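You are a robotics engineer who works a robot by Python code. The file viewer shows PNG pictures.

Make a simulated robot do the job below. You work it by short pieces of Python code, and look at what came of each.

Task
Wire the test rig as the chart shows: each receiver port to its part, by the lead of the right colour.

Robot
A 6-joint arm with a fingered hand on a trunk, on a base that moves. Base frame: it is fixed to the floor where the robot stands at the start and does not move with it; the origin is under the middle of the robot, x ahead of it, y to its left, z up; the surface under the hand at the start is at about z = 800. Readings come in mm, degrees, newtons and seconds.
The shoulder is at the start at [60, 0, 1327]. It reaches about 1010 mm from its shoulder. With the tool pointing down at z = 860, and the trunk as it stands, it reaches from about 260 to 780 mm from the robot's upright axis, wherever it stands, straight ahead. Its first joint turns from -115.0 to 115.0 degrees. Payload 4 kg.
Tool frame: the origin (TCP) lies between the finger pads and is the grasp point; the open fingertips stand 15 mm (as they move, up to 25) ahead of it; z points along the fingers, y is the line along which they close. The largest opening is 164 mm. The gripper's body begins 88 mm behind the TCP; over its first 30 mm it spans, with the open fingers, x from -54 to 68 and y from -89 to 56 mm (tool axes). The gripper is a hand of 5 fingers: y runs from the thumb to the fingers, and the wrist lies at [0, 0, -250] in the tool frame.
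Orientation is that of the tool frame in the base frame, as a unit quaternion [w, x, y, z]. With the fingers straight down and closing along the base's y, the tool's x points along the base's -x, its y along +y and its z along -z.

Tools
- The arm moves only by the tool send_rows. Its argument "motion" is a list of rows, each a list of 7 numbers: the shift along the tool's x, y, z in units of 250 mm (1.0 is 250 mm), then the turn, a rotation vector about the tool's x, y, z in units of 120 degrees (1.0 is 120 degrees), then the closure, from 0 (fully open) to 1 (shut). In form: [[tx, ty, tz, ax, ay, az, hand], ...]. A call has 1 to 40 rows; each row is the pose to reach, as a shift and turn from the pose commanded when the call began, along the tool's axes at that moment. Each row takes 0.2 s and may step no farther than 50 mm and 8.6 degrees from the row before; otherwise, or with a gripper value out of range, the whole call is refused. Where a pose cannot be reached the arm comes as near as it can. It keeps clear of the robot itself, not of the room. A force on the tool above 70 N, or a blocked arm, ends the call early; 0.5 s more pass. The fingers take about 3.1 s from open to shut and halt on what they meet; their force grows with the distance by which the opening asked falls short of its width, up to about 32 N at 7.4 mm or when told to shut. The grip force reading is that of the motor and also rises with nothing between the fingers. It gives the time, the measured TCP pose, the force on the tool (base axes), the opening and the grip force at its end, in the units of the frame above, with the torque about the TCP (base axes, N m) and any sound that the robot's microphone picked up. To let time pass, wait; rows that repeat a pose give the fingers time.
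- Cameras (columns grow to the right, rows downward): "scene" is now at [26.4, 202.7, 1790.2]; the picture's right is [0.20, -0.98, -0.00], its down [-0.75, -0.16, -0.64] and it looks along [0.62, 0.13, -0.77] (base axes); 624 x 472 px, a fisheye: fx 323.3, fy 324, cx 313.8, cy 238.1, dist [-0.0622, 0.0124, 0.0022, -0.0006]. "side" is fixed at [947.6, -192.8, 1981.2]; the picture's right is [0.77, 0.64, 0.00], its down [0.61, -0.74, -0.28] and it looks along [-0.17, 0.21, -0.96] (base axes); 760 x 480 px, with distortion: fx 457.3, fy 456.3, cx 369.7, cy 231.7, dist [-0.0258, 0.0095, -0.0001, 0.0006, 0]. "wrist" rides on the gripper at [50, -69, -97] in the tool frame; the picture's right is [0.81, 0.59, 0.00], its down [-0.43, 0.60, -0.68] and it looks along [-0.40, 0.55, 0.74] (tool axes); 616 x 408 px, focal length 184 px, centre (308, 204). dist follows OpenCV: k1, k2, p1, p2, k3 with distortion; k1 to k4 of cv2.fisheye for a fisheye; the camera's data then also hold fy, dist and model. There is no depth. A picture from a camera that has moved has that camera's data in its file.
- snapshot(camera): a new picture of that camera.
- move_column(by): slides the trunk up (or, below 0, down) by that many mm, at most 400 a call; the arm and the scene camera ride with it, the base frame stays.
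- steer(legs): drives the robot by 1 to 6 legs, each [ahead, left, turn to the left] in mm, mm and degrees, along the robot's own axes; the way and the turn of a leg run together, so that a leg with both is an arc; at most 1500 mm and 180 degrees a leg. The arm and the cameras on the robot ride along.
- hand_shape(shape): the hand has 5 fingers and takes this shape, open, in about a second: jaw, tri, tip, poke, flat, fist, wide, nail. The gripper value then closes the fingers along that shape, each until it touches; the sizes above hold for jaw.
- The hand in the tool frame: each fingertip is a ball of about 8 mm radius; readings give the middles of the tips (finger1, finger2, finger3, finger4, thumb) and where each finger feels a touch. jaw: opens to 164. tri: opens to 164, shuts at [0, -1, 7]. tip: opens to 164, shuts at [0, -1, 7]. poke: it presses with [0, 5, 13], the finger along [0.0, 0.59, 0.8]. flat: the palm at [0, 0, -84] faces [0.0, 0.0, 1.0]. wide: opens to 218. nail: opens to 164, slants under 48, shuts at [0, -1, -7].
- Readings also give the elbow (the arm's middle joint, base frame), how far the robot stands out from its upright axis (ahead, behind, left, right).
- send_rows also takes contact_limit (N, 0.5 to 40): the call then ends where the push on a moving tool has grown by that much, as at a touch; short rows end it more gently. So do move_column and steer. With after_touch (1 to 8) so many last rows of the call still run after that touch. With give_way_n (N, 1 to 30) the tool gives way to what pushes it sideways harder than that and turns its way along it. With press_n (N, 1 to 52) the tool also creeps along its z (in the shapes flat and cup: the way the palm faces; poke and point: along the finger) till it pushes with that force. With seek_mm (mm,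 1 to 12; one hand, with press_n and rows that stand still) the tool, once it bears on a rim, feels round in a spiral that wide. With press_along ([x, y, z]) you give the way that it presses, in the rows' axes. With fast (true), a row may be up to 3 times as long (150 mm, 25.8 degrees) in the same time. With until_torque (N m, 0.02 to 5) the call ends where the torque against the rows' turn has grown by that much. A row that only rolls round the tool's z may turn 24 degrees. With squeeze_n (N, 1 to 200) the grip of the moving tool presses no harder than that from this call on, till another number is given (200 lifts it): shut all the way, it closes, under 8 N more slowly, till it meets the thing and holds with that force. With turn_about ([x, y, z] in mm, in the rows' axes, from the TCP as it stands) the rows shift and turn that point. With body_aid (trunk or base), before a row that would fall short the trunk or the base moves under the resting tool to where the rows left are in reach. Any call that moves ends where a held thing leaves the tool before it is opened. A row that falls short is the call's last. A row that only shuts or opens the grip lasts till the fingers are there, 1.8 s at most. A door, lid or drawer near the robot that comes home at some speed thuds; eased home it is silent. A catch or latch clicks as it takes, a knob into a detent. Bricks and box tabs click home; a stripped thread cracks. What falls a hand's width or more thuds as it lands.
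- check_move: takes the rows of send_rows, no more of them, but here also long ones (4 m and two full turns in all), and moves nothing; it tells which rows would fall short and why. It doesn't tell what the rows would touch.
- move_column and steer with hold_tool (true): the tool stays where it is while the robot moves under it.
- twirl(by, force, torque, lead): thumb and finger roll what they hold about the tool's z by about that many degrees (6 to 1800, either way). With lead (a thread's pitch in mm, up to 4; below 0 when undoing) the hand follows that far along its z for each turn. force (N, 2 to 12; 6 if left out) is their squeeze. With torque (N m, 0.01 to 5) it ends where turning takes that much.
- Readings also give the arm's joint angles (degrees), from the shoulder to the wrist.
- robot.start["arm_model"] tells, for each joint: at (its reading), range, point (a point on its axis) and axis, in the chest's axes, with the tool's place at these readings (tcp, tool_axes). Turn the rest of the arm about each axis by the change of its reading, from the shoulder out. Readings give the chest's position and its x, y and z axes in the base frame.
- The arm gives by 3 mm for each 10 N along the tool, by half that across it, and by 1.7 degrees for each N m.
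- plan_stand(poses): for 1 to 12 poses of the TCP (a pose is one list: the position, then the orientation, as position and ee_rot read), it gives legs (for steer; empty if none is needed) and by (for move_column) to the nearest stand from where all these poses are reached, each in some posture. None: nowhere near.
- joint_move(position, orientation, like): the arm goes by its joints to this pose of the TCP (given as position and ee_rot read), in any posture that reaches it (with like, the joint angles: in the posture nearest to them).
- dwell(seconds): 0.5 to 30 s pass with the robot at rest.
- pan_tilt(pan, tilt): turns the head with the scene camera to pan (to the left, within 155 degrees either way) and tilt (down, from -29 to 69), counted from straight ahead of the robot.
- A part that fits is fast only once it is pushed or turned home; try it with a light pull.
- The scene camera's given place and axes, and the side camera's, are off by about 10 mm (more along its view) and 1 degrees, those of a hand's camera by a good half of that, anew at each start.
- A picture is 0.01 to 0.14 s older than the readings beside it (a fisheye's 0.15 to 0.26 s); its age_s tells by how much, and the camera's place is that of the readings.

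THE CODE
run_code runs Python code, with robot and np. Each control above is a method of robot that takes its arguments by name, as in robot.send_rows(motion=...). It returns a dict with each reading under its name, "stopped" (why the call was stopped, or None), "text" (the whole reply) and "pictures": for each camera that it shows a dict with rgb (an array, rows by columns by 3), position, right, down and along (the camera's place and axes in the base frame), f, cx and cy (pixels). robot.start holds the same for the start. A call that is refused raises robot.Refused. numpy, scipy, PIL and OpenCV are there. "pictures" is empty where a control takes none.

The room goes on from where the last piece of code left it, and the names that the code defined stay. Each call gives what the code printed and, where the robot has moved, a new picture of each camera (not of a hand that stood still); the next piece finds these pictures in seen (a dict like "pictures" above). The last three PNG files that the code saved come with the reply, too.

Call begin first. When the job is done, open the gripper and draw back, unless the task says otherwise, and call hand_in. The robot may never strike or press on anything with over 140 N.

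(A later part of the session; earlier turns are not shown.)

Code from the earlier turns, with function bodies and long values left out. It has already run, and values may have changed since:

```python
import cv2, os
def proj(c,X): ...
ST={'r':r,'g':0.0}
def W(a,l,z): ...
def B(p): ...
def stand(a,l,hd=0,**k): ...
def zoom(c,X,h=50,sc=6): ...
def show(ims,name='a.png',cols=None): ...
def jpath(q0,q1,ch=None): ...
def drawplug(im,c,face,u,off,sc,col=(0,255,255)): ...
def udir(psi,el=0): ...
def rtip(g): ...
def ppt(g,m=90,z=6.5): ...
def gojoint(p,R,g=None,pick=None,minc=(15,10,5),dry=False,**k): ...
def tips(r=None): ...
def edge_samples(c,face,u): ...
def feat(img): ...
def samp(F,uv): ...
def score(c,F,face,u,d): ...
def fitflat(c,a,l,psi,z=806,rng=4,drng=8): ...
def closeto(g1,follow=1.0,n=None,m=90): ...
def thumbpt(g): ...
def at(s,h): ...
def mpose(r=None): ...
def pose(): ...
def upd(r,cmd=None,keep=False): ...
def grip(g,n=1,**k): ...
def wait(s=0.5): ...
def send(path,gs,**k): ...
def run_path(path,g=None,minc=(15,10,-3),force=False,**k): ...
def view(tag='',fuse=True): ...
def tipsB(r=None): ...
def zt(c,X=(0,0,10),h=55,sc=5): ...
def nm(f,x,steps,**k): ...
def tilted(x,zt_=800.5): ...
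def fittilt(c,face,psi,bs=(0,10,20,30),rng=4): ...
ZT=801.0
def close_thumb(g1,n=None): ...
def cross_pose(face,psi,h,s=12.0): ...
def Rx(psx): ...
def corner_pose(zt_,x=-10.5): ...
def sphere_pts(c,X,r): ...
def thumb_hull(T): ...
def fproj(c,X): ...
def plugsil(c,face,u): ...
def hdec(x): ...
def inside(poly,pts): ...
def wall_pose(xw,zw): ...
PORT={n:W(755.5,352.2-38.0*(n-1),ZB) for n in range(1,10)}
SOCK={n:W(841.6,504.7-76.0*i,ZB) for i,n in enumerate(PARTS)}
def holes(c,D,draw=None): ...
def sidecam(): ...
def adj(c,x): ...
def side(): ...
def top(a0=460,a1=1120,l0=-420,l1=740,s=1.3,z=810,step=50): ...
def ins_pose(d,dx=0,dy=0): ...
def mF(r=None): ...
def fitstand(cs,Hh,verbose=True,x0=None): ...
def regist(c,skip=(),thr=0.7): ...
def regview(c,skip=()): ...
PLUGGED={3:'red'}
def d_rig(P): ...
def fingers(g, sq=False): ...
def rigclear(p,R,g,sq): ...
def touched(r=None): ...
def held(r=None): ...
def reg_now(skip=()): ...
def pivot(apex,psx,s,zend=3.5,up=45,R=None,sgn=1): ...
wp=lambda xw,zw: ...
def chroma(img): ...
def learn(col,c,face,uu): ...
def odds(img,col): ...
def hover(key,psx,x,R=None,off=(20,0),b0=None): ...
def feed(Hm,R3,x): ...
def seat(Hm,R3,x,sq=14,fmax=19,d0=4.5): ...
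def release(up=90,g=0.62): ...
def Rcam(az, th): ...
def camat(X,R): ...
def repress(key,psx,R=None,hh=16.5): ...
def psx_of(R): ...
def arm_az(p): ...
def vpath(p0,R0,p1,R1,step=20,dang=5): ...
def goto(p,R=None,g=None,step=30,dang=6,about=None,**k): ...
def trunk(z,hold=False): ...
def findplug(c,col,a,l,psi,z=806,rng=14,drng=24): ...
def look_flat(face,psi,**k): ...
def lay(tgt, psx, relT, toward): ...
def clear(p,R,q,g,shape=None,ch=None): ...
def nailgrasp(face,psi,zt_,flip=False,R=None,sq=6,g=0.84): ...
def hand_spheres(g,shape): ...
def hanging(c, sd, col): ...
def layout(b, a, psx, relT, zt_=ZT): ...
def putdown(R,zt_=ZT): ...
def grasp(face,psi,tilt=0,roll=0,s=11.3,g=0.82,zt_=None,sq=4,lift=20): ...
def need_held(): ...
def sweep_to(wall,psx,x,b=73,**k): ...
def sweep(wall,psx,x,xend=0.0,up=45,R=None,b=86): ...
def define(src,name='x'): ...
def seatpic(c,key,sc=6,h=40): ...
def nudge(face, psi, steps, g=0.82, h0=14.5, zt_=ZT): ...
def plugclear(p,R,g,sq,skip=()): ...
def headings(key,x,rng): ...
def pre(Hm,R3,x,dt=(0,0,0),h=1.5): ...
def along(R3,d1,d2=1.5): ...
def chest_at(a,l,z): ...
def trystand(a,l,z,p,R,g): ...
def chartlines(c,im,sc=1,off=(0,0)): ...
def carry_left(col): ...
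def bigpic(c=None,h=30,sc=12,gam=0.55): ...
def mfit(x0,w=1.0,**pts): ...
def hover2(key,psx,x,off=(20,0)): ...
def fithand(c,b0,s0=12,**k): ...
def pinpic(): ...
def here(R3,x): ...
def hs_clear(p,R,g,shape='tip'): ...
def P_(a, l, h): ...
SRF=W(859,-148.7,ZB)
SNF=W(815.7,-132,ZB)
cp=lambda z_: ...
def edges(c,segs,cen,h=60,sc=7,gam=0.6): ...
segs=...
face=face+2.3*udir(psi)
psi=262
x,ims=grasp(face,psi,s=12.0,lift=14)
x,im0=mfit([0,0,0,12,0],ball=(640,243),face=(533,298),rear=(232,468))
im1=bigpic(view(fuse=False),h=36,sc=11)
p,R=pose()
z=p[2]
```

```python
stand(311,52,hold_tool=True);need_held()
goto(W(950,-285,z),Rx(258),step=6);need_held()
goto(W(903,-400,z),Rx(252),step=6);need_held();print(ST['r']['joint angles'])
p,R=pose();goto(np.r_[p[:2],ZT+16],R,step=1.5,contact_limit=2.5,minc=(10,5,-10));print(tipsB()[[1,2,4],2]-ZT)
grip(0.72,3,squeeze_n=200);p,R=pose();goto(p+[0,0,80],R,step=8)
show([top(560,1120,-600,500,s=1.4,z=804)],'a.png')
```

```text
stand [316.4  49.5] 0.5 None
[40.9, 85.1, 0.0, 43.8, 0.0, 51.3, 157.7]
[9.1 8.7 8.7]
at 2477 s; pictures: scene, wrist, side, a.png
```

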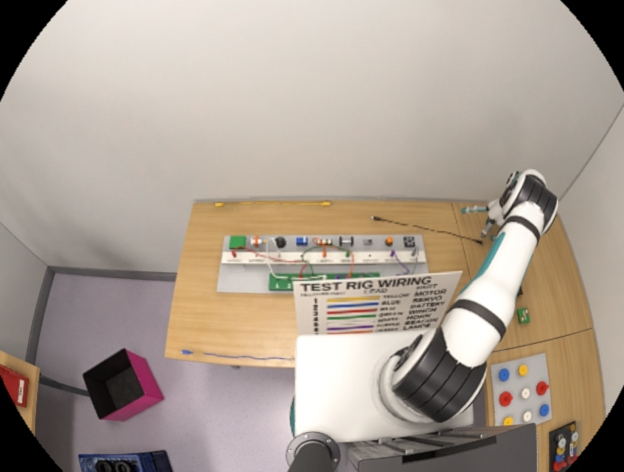

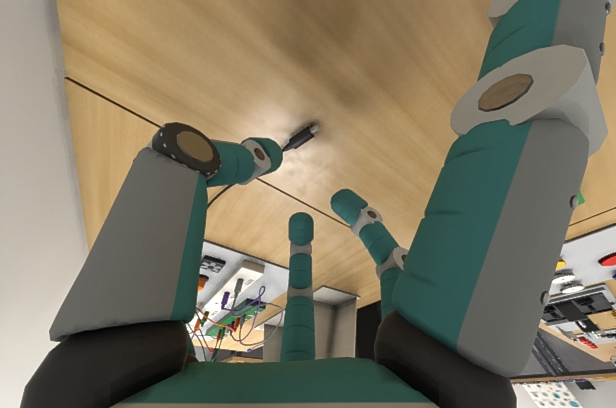

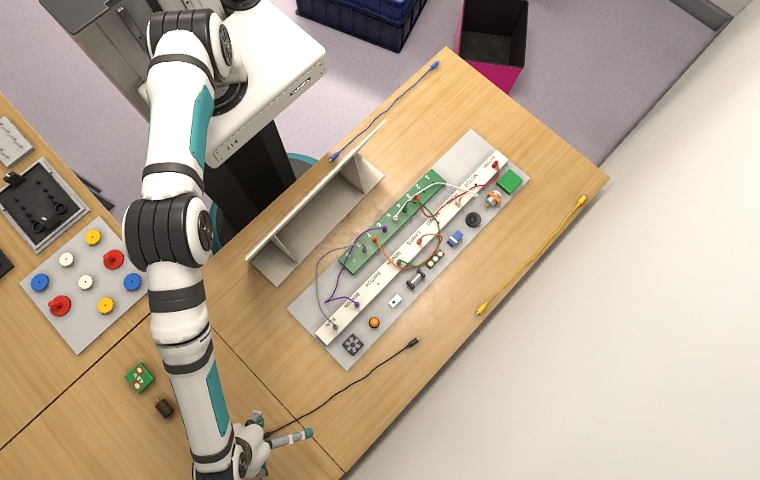

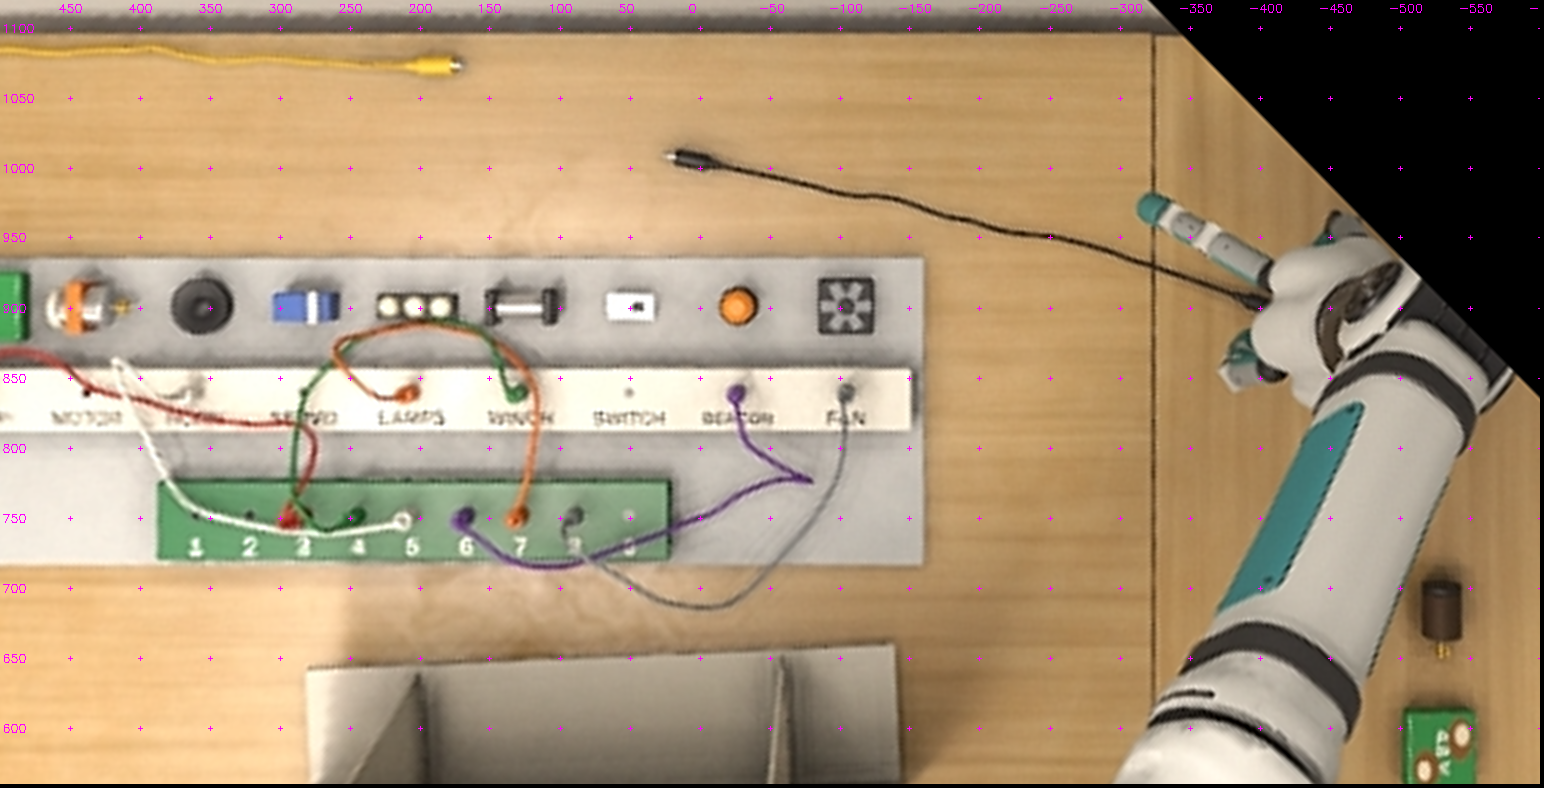

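```python
goto(W(900,-250,960),Rx(330),step=15,dang=7);goto(W(960,-20,930),Rx(80),step=15,dang=7)
face,psi,im=look_flat(W(1008,16,806),80,rng=6,drng=8)
show([im],'a.png')
```

```text
plug [1008.7   18.6  806. ] 77.8 0.141
at 2487 s; pictures: scene, wrist, side, a.png
```

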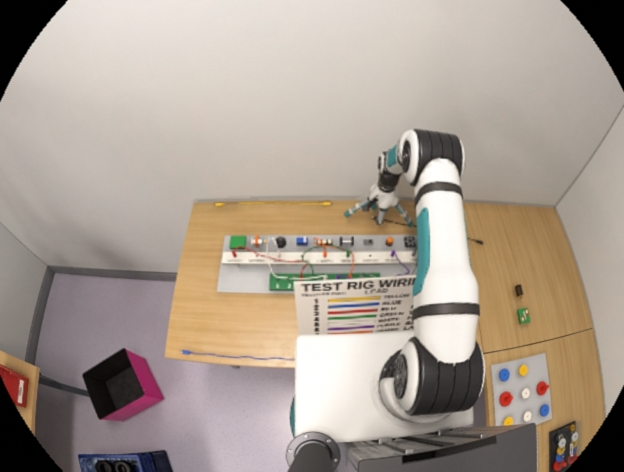

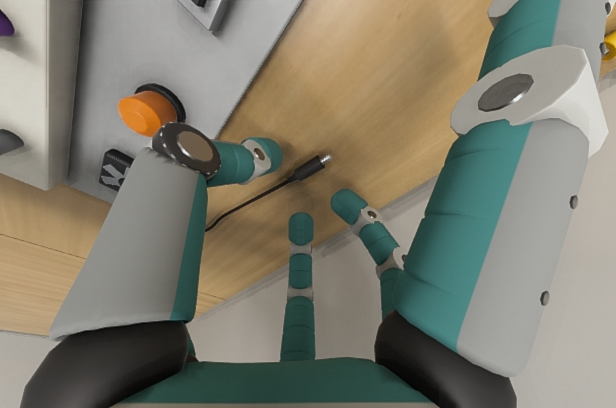

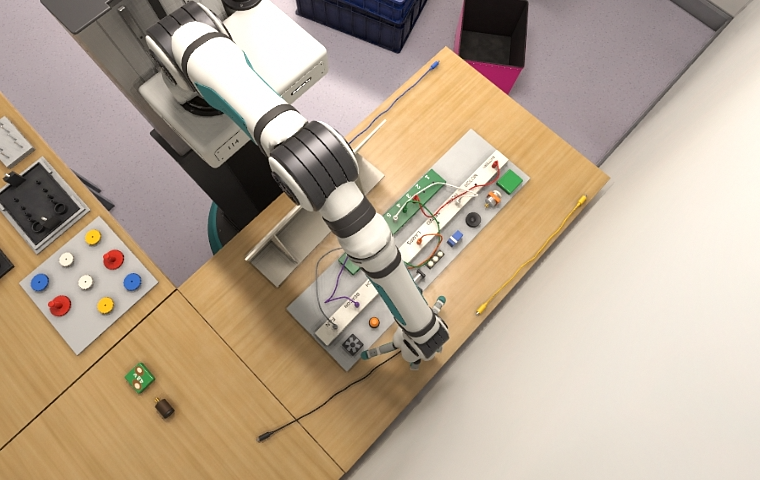

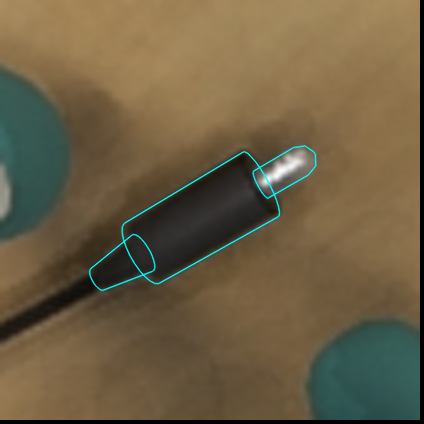

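```python
x,ims=grasp(face,psi,s=12.0)
show(ims,'a.png')
```

```text
rig clear [ 0.5 14.8] [0.5 4. ]
STOPPED stopped in row 9: the force on the tool changed by as much as was aske
tips down at [7.7 8.2 8. ]
gap 10.6 ff 3.9 F [-0.4, -0.7, -0.6] tips [[97.2, -32.1, 0.8], [8.4, 12.1, 6.2], [-8.2, 12.3, 5.8], [-97.6, -32.1, 0.4], [-0.1, -12.6, 6.9]] touch [None, [8.2, 4.9, 7.7], [-8.2, 4.3, 8.0], None, [-0.3, -6.7, 8.2]] stop None
at 2497 s; pictures: scene, wrist, side, a.png
```

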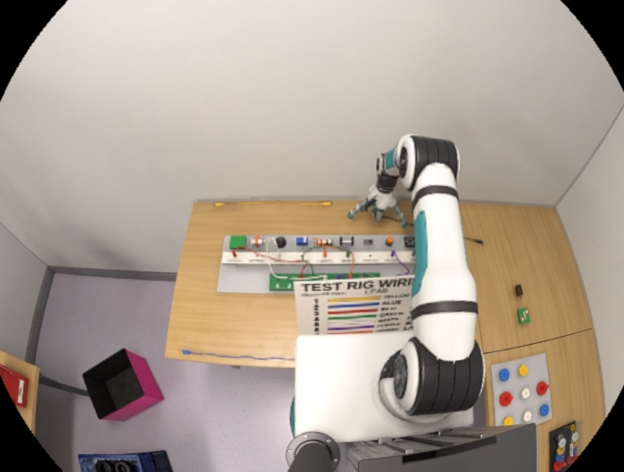

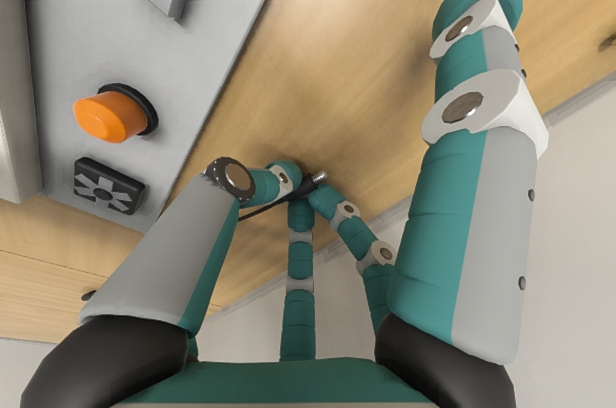

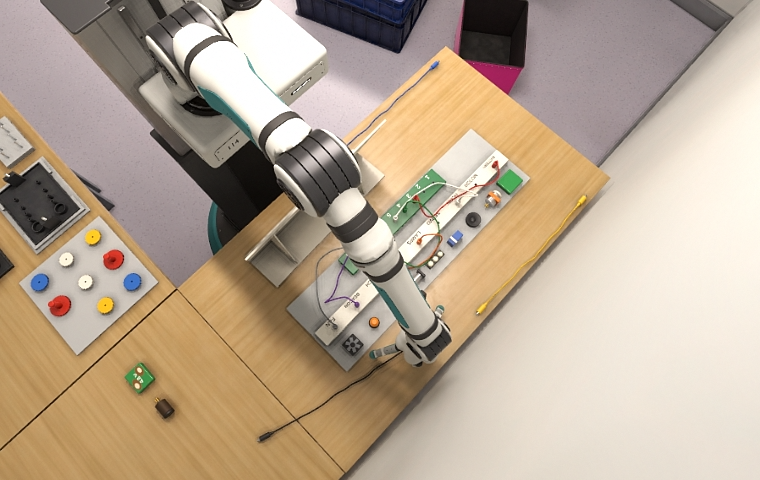

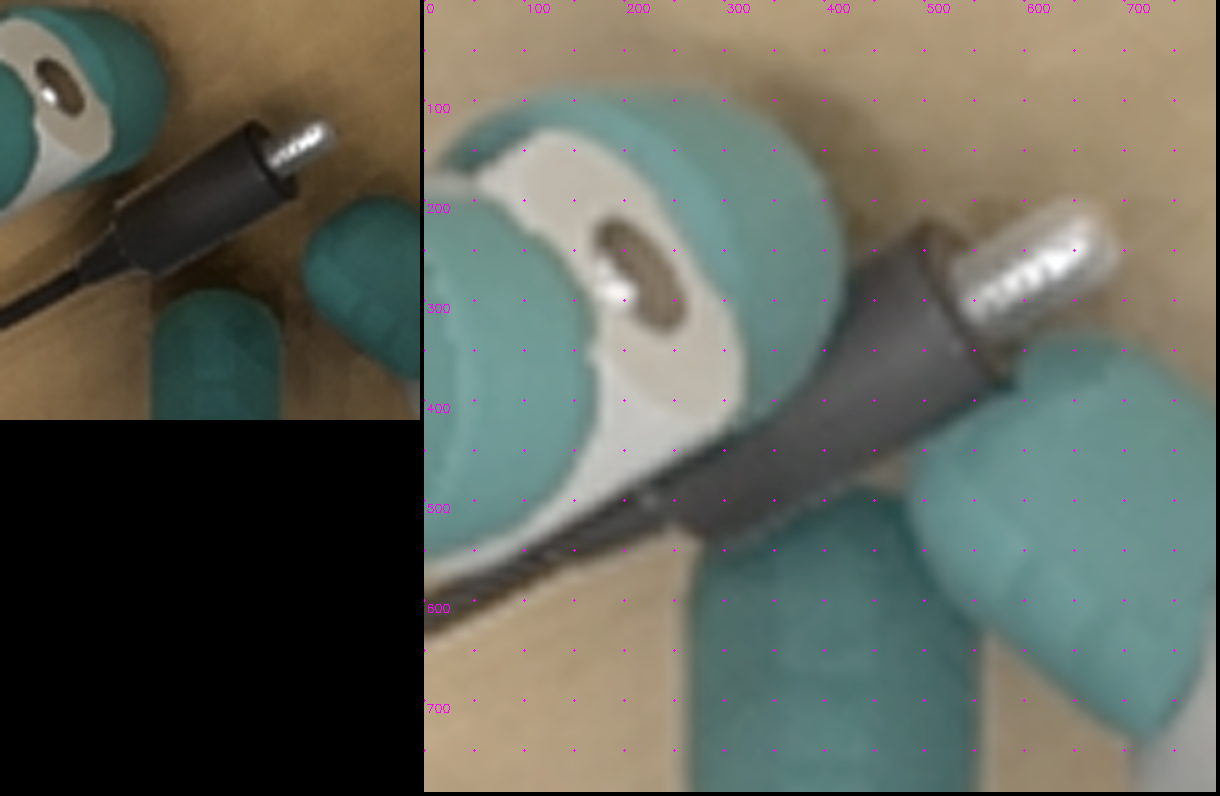

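```python
x,im0=mfit([0,0,0,12,0],ball=(648,247),face=(543,302),rear=(238,472))
ST['minc']=None
p,R=pose();goto(W(975,-10,900),R,step=9);goto(W(910,-70,940),Rx(40),step=9,dang=4);need_held()
R1=Rx(331);xc=-7.0
goto(*cp(90),step=9,dang=4);need_held();goto(*cp(26),step=7);wait();need_held()
c=view();im1=edges(c,segs,SRF,h=70,sc=5)
show([im1,top(560,1120,-600,200,s=1.25,z=804)],'a.png');tips()
```

```text
mfit [ 1.2  2.3  4.5 11.4  1.1] 2.2 tip [21.3  0.7 11.4] centre [-0.1 -0.2 10.9]
gap 9.4 ff 4.0 F [0.2, 0.2, 0.1] tips [[97.2, -32.1, 0.8], [8.3, 11.7, 6.9], [-8.2, 10.9, 5.9], [-97.6, -32.1, 0.4], [-0.2, -12.4, 7.0]] touch [None, [7.6, 5.2, 8.2], [-8.1, 6.0, 7.8], None, [0.6, -7.9, 9.4]] stop None
at 2509 s; pictures: scene, wrist, side, a.png
```

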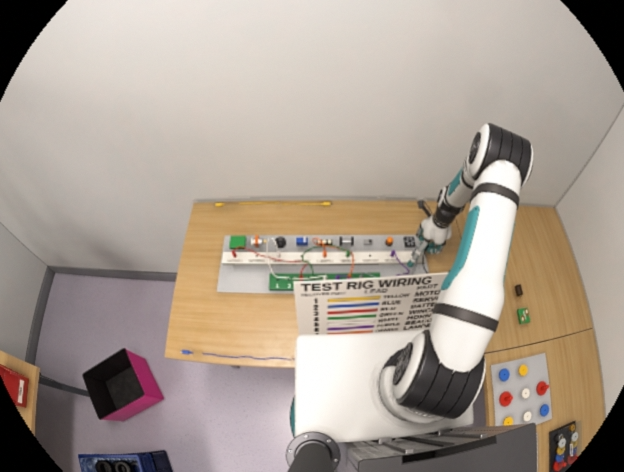

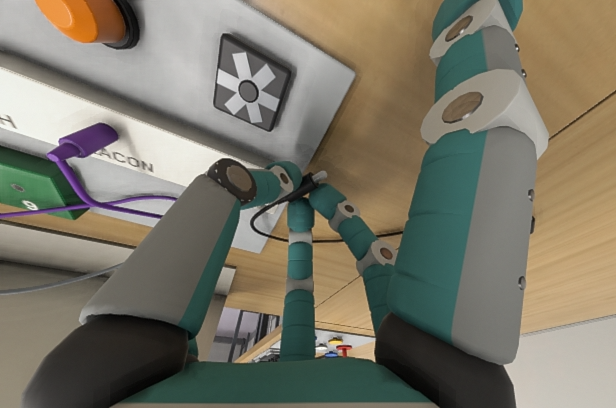

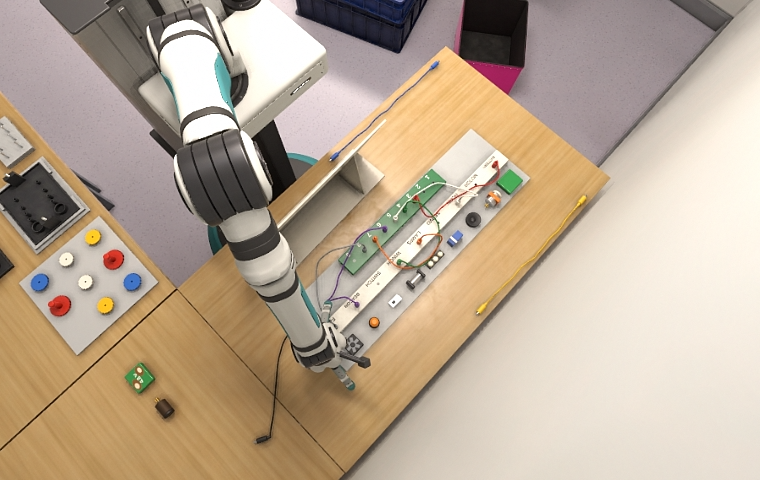

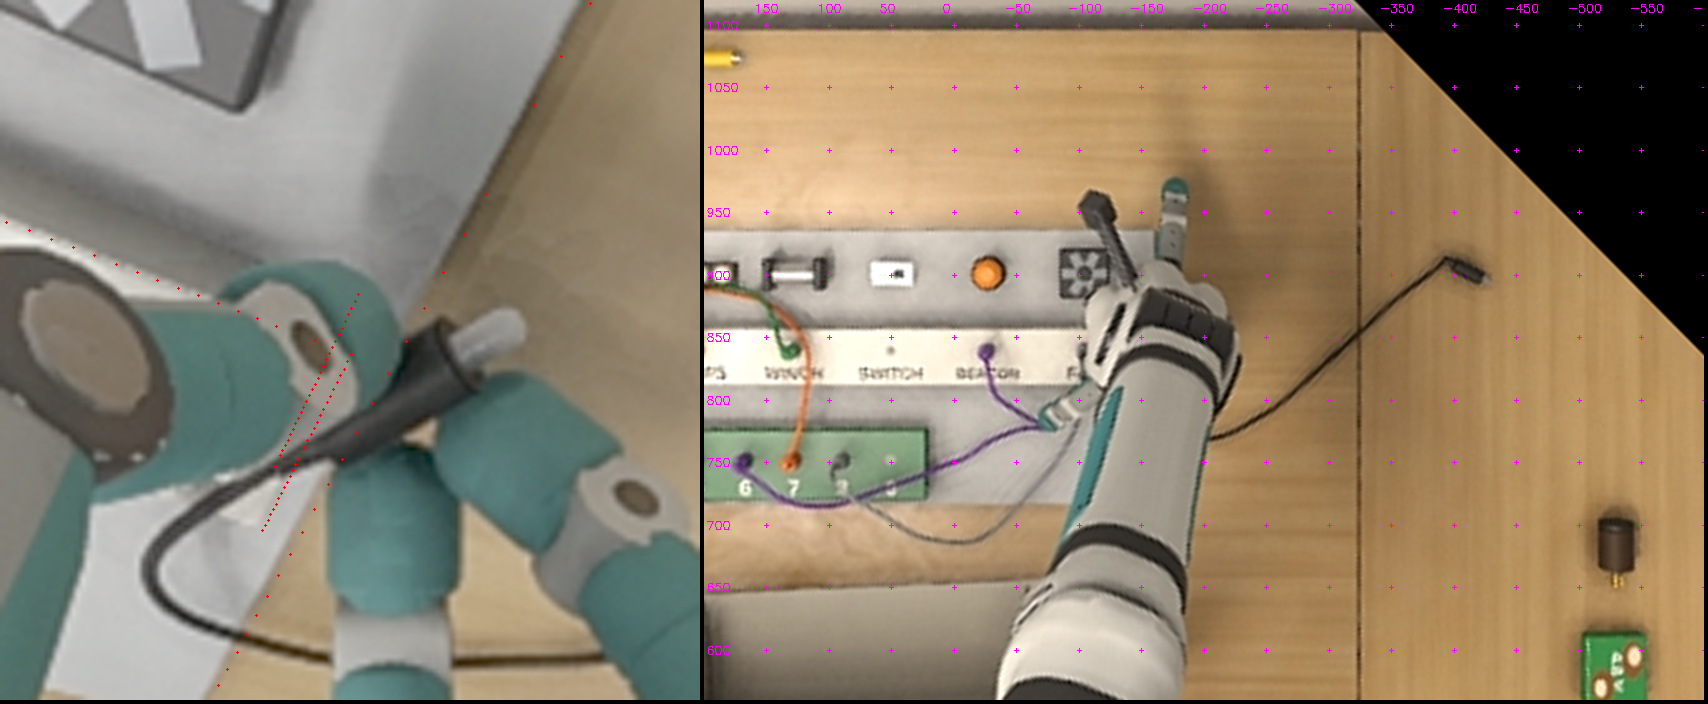

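```python
def marks(c,P,h=12,sc=14,gam=0.7):
    out=[]
    for X in P:
        im,off=zoom(c,X,h,sc);im=np.clip(255*(im/255.)**gam,0,255).astype(np.uint8);q=(proj(c,X[None])[0]-off+0.5)*sc-0.5
        for d,col in ((W(1,0,0)-W(0,0,0),(255,0,0)),(W(0,1,0)-W(0,0,0),(0,0,255))):
            q2=(proj(c,(X+3*d)[None])[0]-off+0.5)*sc-0.5;cv2.line(im,tuple(np.round(q).astype(int).tolist()),tuple(np.round(q2).astype(int).tolist()),col,1)
        out.append(im)
    return out
c=view(fuse=False)
show(marks(c,[W(938,-160,805.5),W(815.7,-148.7,805.5),W(716,-160,805.5),PORT[9],SOCK['BEACON']]),'a.png')
print(B(pose()[0]),B(mpose()[0]),B(c['p']))
```

```text
[ 865.  -153.4  849.7] [ 866.  -153.8  850.1] [ 865.5 -153.6  850. ]
at 2509 s; pictures: a.png
```

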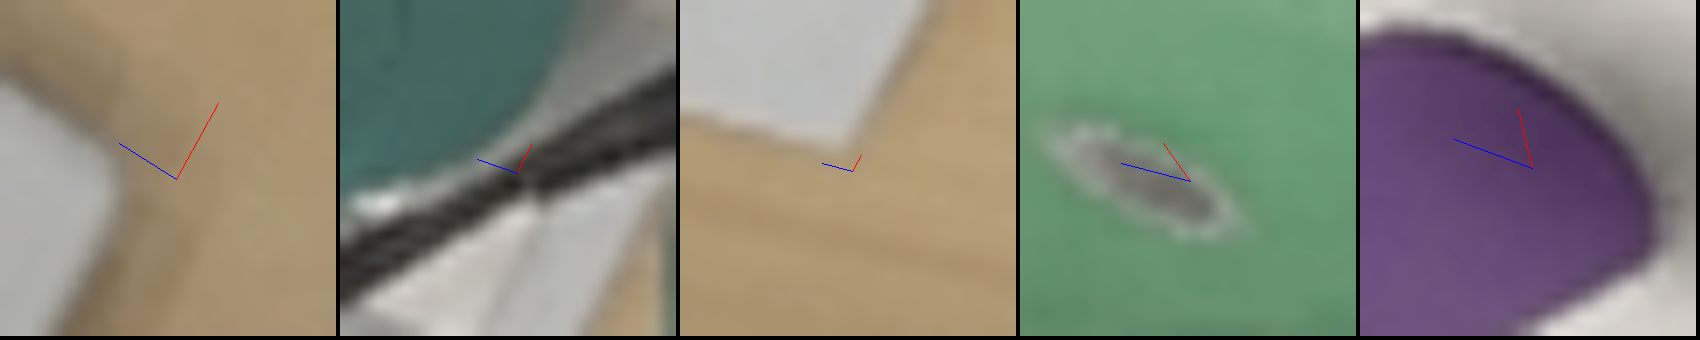

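```python
dB=W(-0.5,1.2,0)-W(0,0,0)
cp=lambda z_:(SRF+dB-R1@np.array([xc,-1.0,z_]),R1)
goto(*cp(19),step=3);ims=[]
for z_ in (13,10):
    goto(*cp(z_),step=1.2,contact_limit=12,minc=(10,5,-10));wait();tips()
    ims.append(bigpic(view(fuse=False),h=36,sc=9))
show(ims,'a.png')
```

```text
gap 10.9 ff 4.1 F [0.2, -1.3, 5.4] tips [[97.2, -32.1, 0.8], [8.3, 11.7, 6.9], [-7.4, 11.8, 6.2], [-97.6, -32.1, 0.4], [0.3, -11.8, 5.8]] touch [None, [7.7, 5.1, 9.2], [-8.1, 6.1, 6.7], None, [-0.4, -6.7, 7.3]] stop None
gap 9.6 ff 3.9 F [0.6, -0.1, -0.7] tips [[97.2, -32.1, 0.8], [8.5, 9.7, 6.0], [-8.2, 10.6, 6.2], [-97.6, -32.1, 0.4], [-0.6, -10.4, 5.5]] touch [None, [7.2, 5.6, 8.5], [-5.8, 6.1, 4.6], None, [0.4, -6.7, 5.4]] stop None
at 2514 s; pictures: scene, wrist, side, a.png
```

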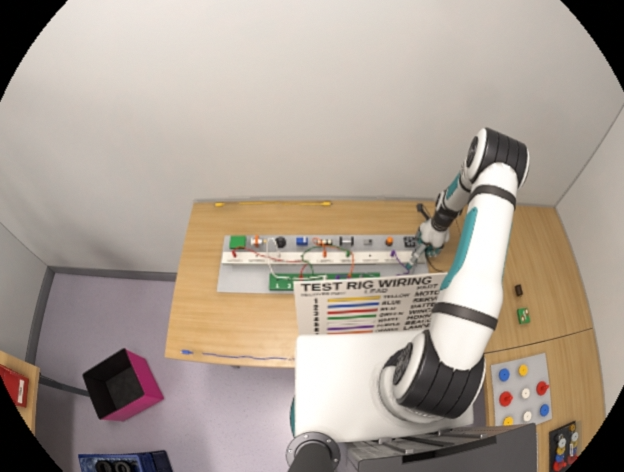

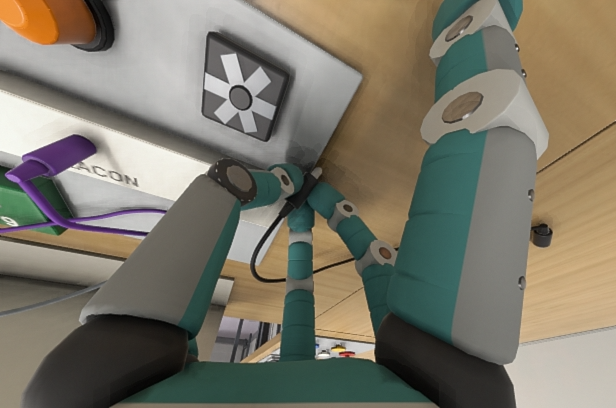

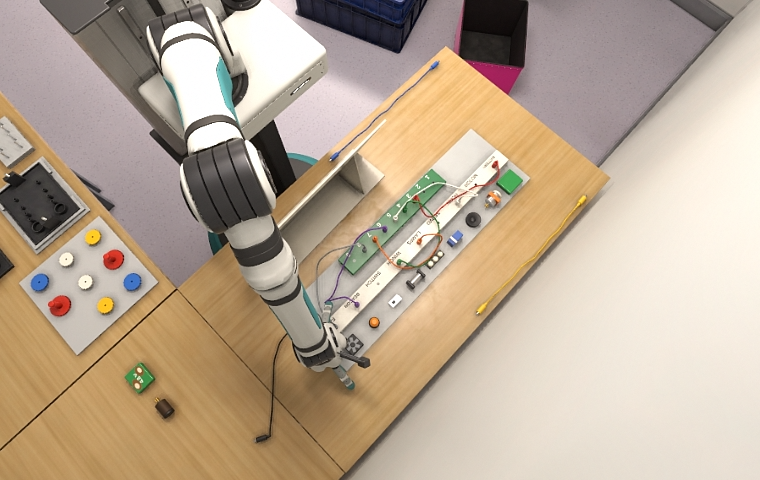

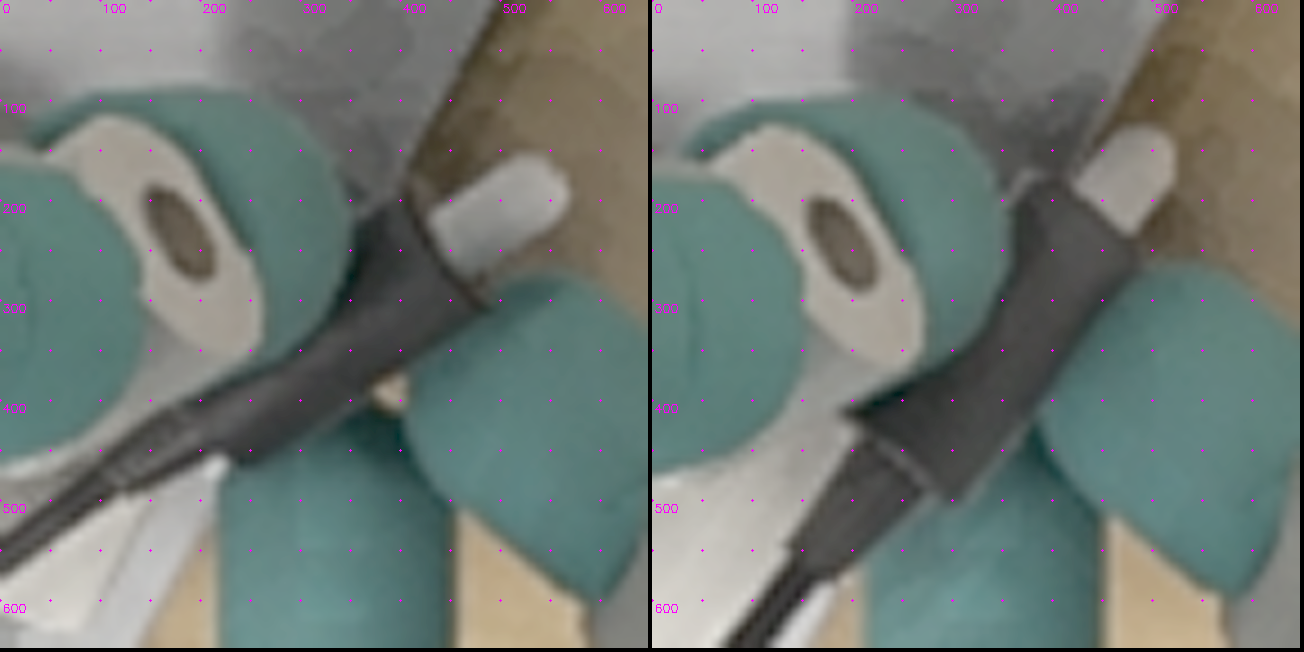

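```python
x,im0=mfit([42,0,0,13,1],ball=(488,160),rear=(245,455),cone=(160,567))
goto(*cp(7.8),step=1.2,contact_limit=12,minc=(10,5,-10));wait();tips()
p,_=pose();goto(p+[0,0,12]+R1@np.array([1.0,0,0]),R1,step=3);goto(*cp(50),step=9);need_held()
im1=bigpic(view(),h=36,sc=9);show([im0,im1],'a.png');tips()
```

```text
mfit [44.5  1.5  0.2 13.8  2. ] 3.7 tip [16.8  1.3 23.3] centre [-0.1  0.7  6.6]
gap 10.2 ff 4.1 F [1.7, -0.2, 1.9] tips [[97.2, -32.1, 0.8], [8.5, 9.7, 6.0], [-7.3, 11.1, 6.2], [-97.6, -32.1, 0.4], [-0.5, -10.2, 6.2]] touch [None, [6.3, 6.6, 6.7], [-4.4, 6.1, 3.7], None, [-0.4, -6.6, 6.1]] stop None
gap 10.1 ff 4.6 F [-0.3, 0.2, 0.3] tips [[97.2, -32.1, 0.8], [8.5, 9.7, 6.0], [-8.0, 10.8, 6.5], [-97.6, -32.1, 0.4], [-0.5, -10.2, 6.2]] touch [None, [5.0, 5.9, 6.6], [-4.1, 5.9, 4.4], None, [-0.2, -6.0, 6.0]] stop None
at 2518 s; pictures: scene, wrist, side, a.png
```

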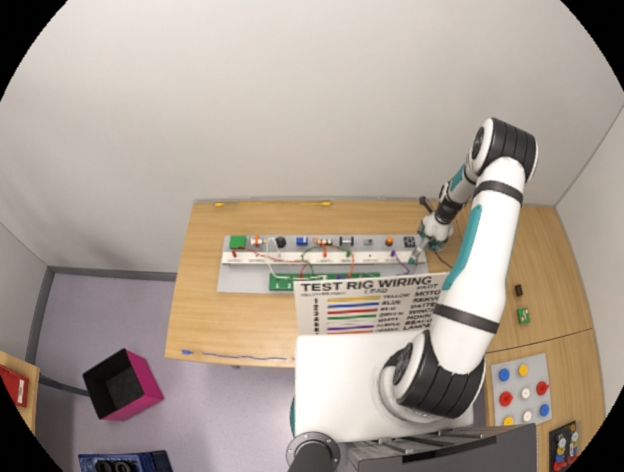

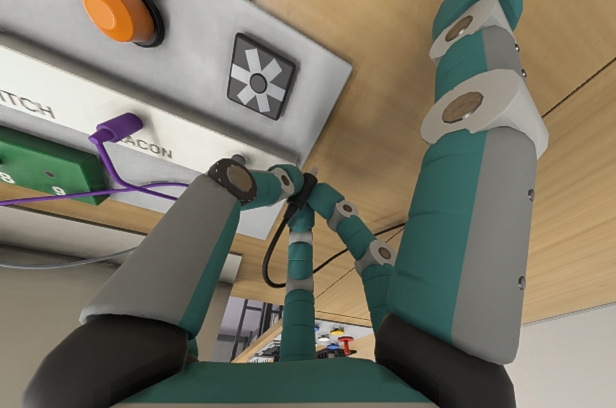

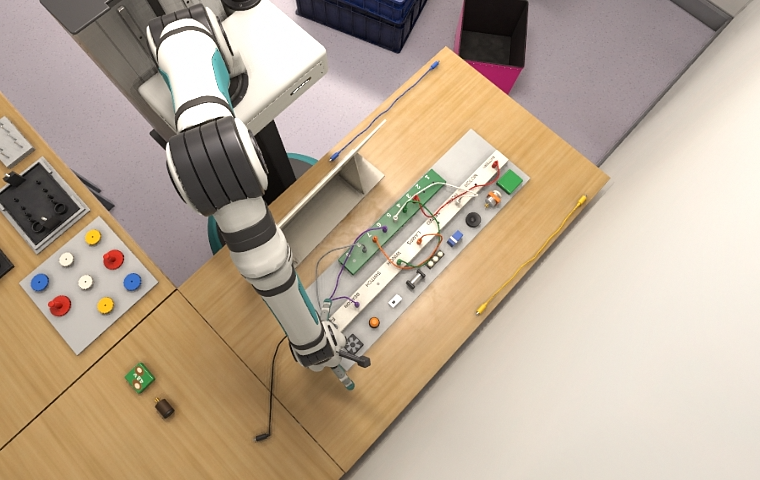

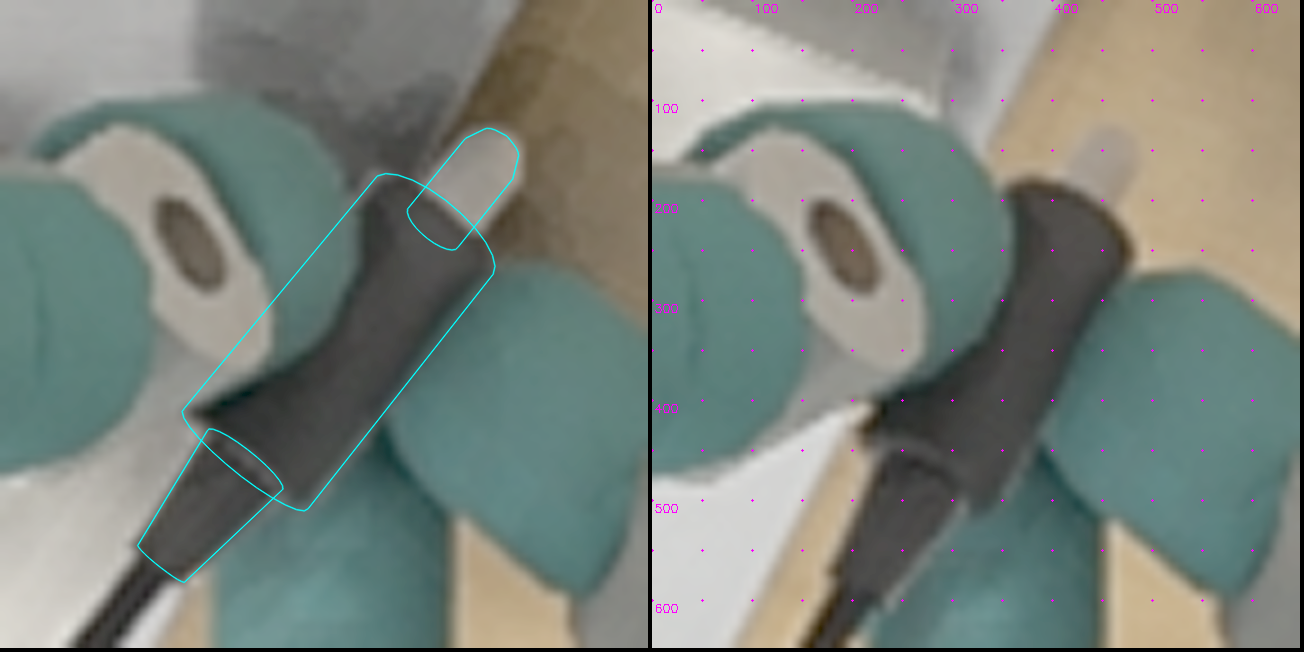

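```python
x,im0=mfit([56,0,0,13.5,1.5],ball=(456,158),rear=(272,468),cone=(208,585))
x1,im=sweep_to(SNF+dB,0,x,b=82,up=55)
show([im0,im],'a.png');tips()
```

```text
mfit [55.8 -1.2 -0.2 13.9  2.7] 1.6 tip [13.6  0.9 26.1] centre [0.2 1.4 6.4]
reg None
hc [12.2  0.9 24.1] z0 21.0 xend 5.7 rig clear [ 8.4 10.5] [ 6.5 11.5]
gap 9.7 ff 4.0 F [0.1, 0.2, 0.3] tips [[97.2, -32.1, 0.8], [6.4, 9.6, 5.9], [-8.3, 10.5, 6.1], [-97.6, -32.1, 0.4], [0.5, -9.3, 4.9]] touch [None, [1.9, 4.7, 6.2], [-3.3, 5.3, 4.8], None, [0.0, -7.0, 5.7]] stop None
at 2530 s; pictures: scene, wrist, side, a.png
```

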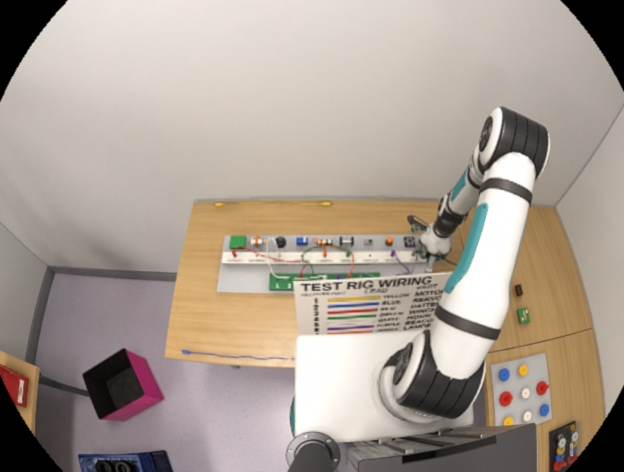

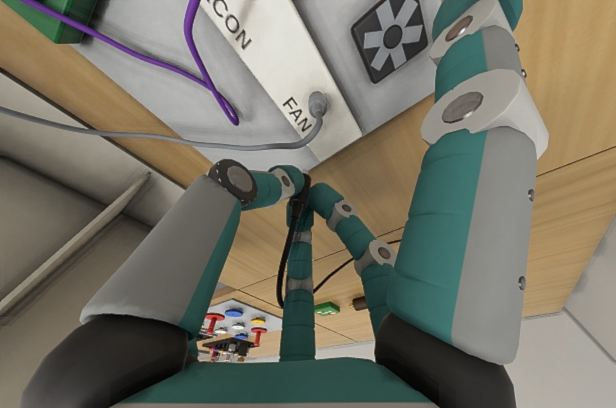

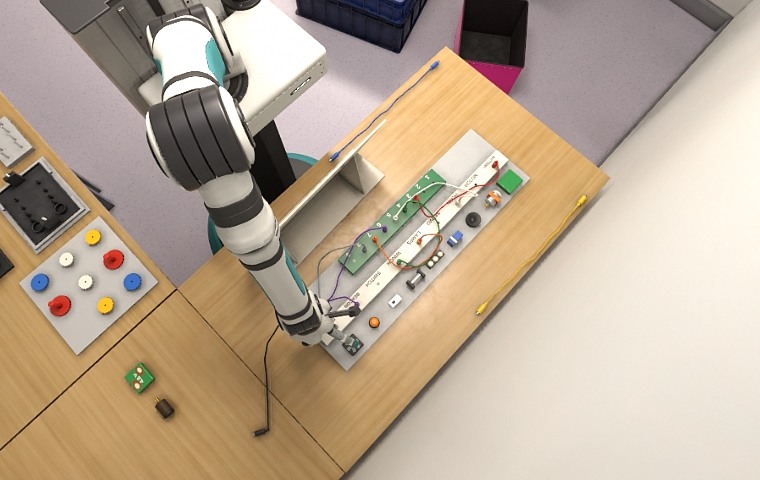

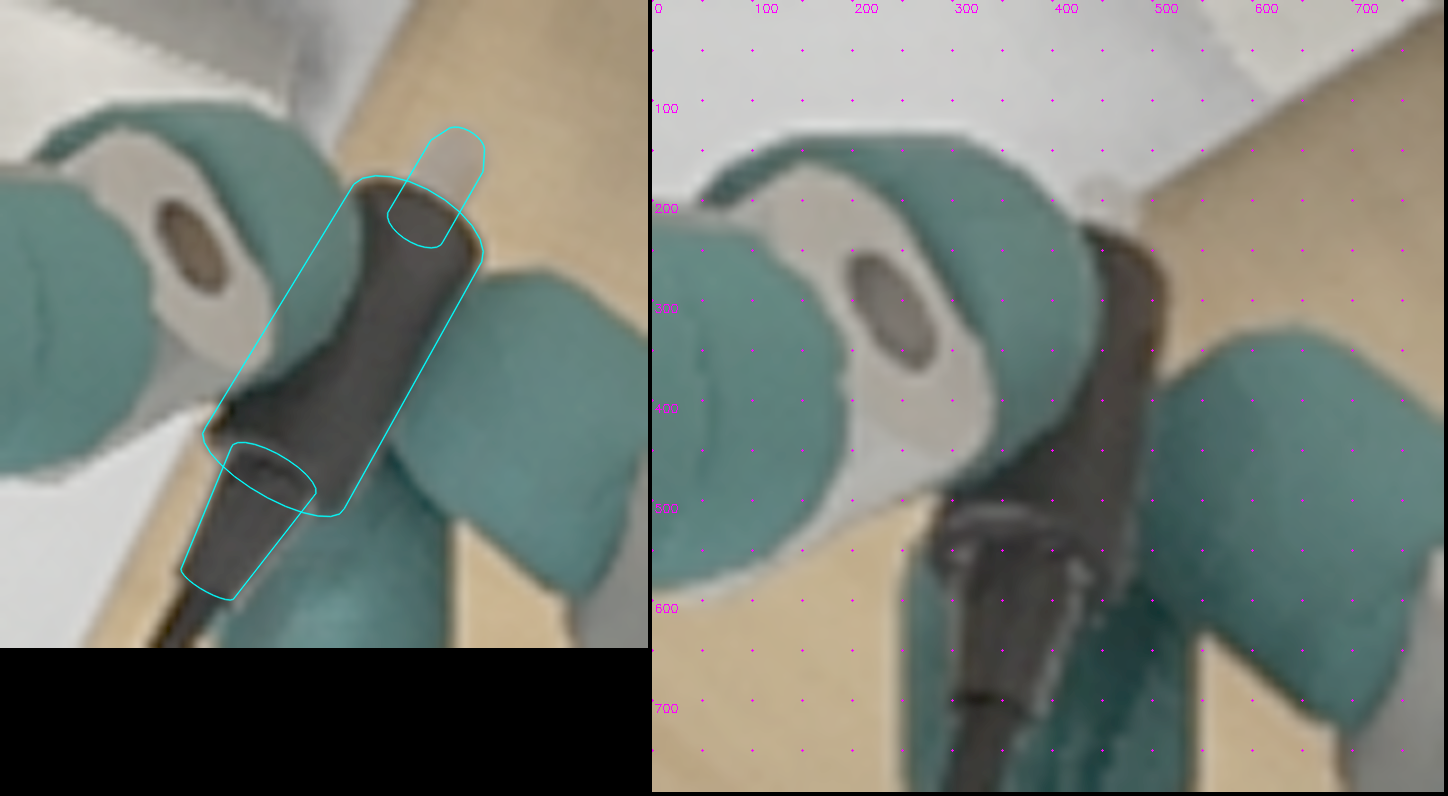

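```python
x,im0=mfit([78,0,0,13.5,2.5],ball=(451,212),rear=(378,572),cone=(341,722))
headings(9,x,[30,45,60,75,85,90,100,110]);print()
PLUGGED[9]='black';headings('SWITCH',x,[15,30,45,60,75,85,90,100,110,120]);del PLUGGED[9]
show([im0],'a.png')
```

```text
mfit [76.4 -5.   0.7 14.   2.9] 5.0 tip [ 4.9 -0.5 30. ] centre [-0.7  1.6  6.7]
30 plugs [2.6, 0.9, 0.9, 0.9] splayed [np.float64(6.2), np.float64(0.9)]
45 plugs [11.0, 11.2, 11.8, 14.6] splayed [np.float64(13.5), np.float64(21.2)]
60 plugs [10.9, 9.4, 9.4, 9.4] splayed [np.float64(7.7), np.float64(9.4)]
75 plugs [1.9, -4.4, -4.4, -4.4] splayed [np.float64(1.9), np.float64(-4.4)]
85 plugs [14.7, 13.7, 13.7, 13.7] splayed [np.float64(7.7), np.float64(13.7)]
90 plugs [14.2, 14.3, 15.2, 18.3] splayed [np.float64(7.7), np.float64(21.5)]
100 plugs [9.2, 10.2, 10.0, 12.2] splayed [np.float64(14.3), np.float64(30.5)]
110 plugs [4.1, 4.7, 4.8, 5.9] splayed [np.float64(25.7), np.float64(38.7)]

15 plugs [-2.2, 8.1, 8.1, 8.1] splayed [np.float64(-2.2), np.float64(6.2)]
30 plugs [5.0, 13.4, 13.4, 10.7] splayed [np.float64(-0.8), np.float64(11.9)]
45 plugs [24.0, 20.7, 17.2, 11.4] splayed [np.float64(-0.8), np.float64(12.5)]
60 plugs [12.9, 21.7, 21.7, 20.0] splayed [np.float64(7.9), np.float64(18.9)]
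75 plugs [7.9, 17.5, 17.5, 17.5] splayed [np.float64(7.7), np.float64(15.0)]
85 plugs [15.3, 23.6, 23.0, 17.3] splayed [np.float64(7.7), np.float64(20.7)]
90 plugs [20.2, 26.1, 22.3, 16.5] splayed [np.float64(8.1), np.float64(22.5)]
100 plugs [9.8, 15.9, 15.9, 15.9] splayed [np.float64(7.7), np.float64(15.9)]
110 plugs [5.9, 6.9, 6.9, 6.9] splayed [np.float64(5.9), np.float64(6.9)]
120 plugs [0.9, -8.1, -8.1, -8.1] splayed [np.float64(0.8), np.float64(-9.2)]
at 2530 s; pictures: a.png
```

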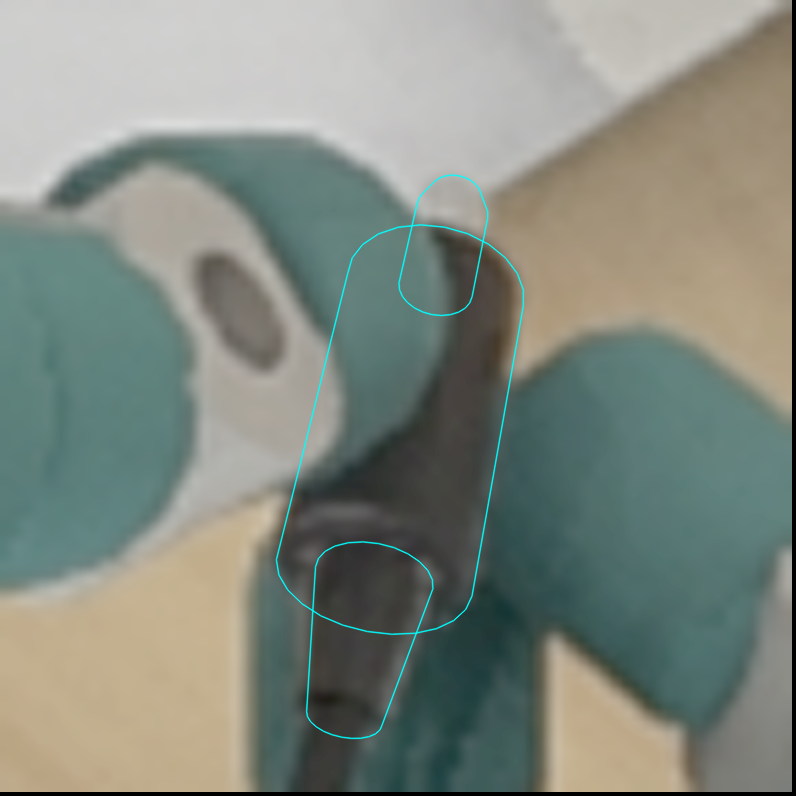

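```python
p,R=pose();goto(W(800,-125,940),R,step=12);need_held()
goto(W(765,0,950),Rx(90),step=9,dang=5);need_held()
Hm,R3,c=hover2(9,90,x)
im=bigpic(view(fuse=False),h=36,sc=11)
show([im,zt(c,h=90,sc=4)],'a.png');tips()
```

```text
reg (array([ 2.1, -1.3]), 2)
hole 9 [-0.1  0.2] 1.17
gap 9.7 ff 3.6 F [-0.3, 0.4, -0.3] tips [[97.2, -32.1, 0.8], [6.4, 9.6, 5.9], [-8.3, 10.5, 6.1], [-97.6, -32.1, 0.4], [0.5, -9.3, 4.9]] touch [None, [3.0, 5.0, 5.8], [-3.2, 4.9, 5.3], None, [0.3, -6.8, 5.5]] stop None
at 2543 s; pictures: scene, wrist, side, a.png
```

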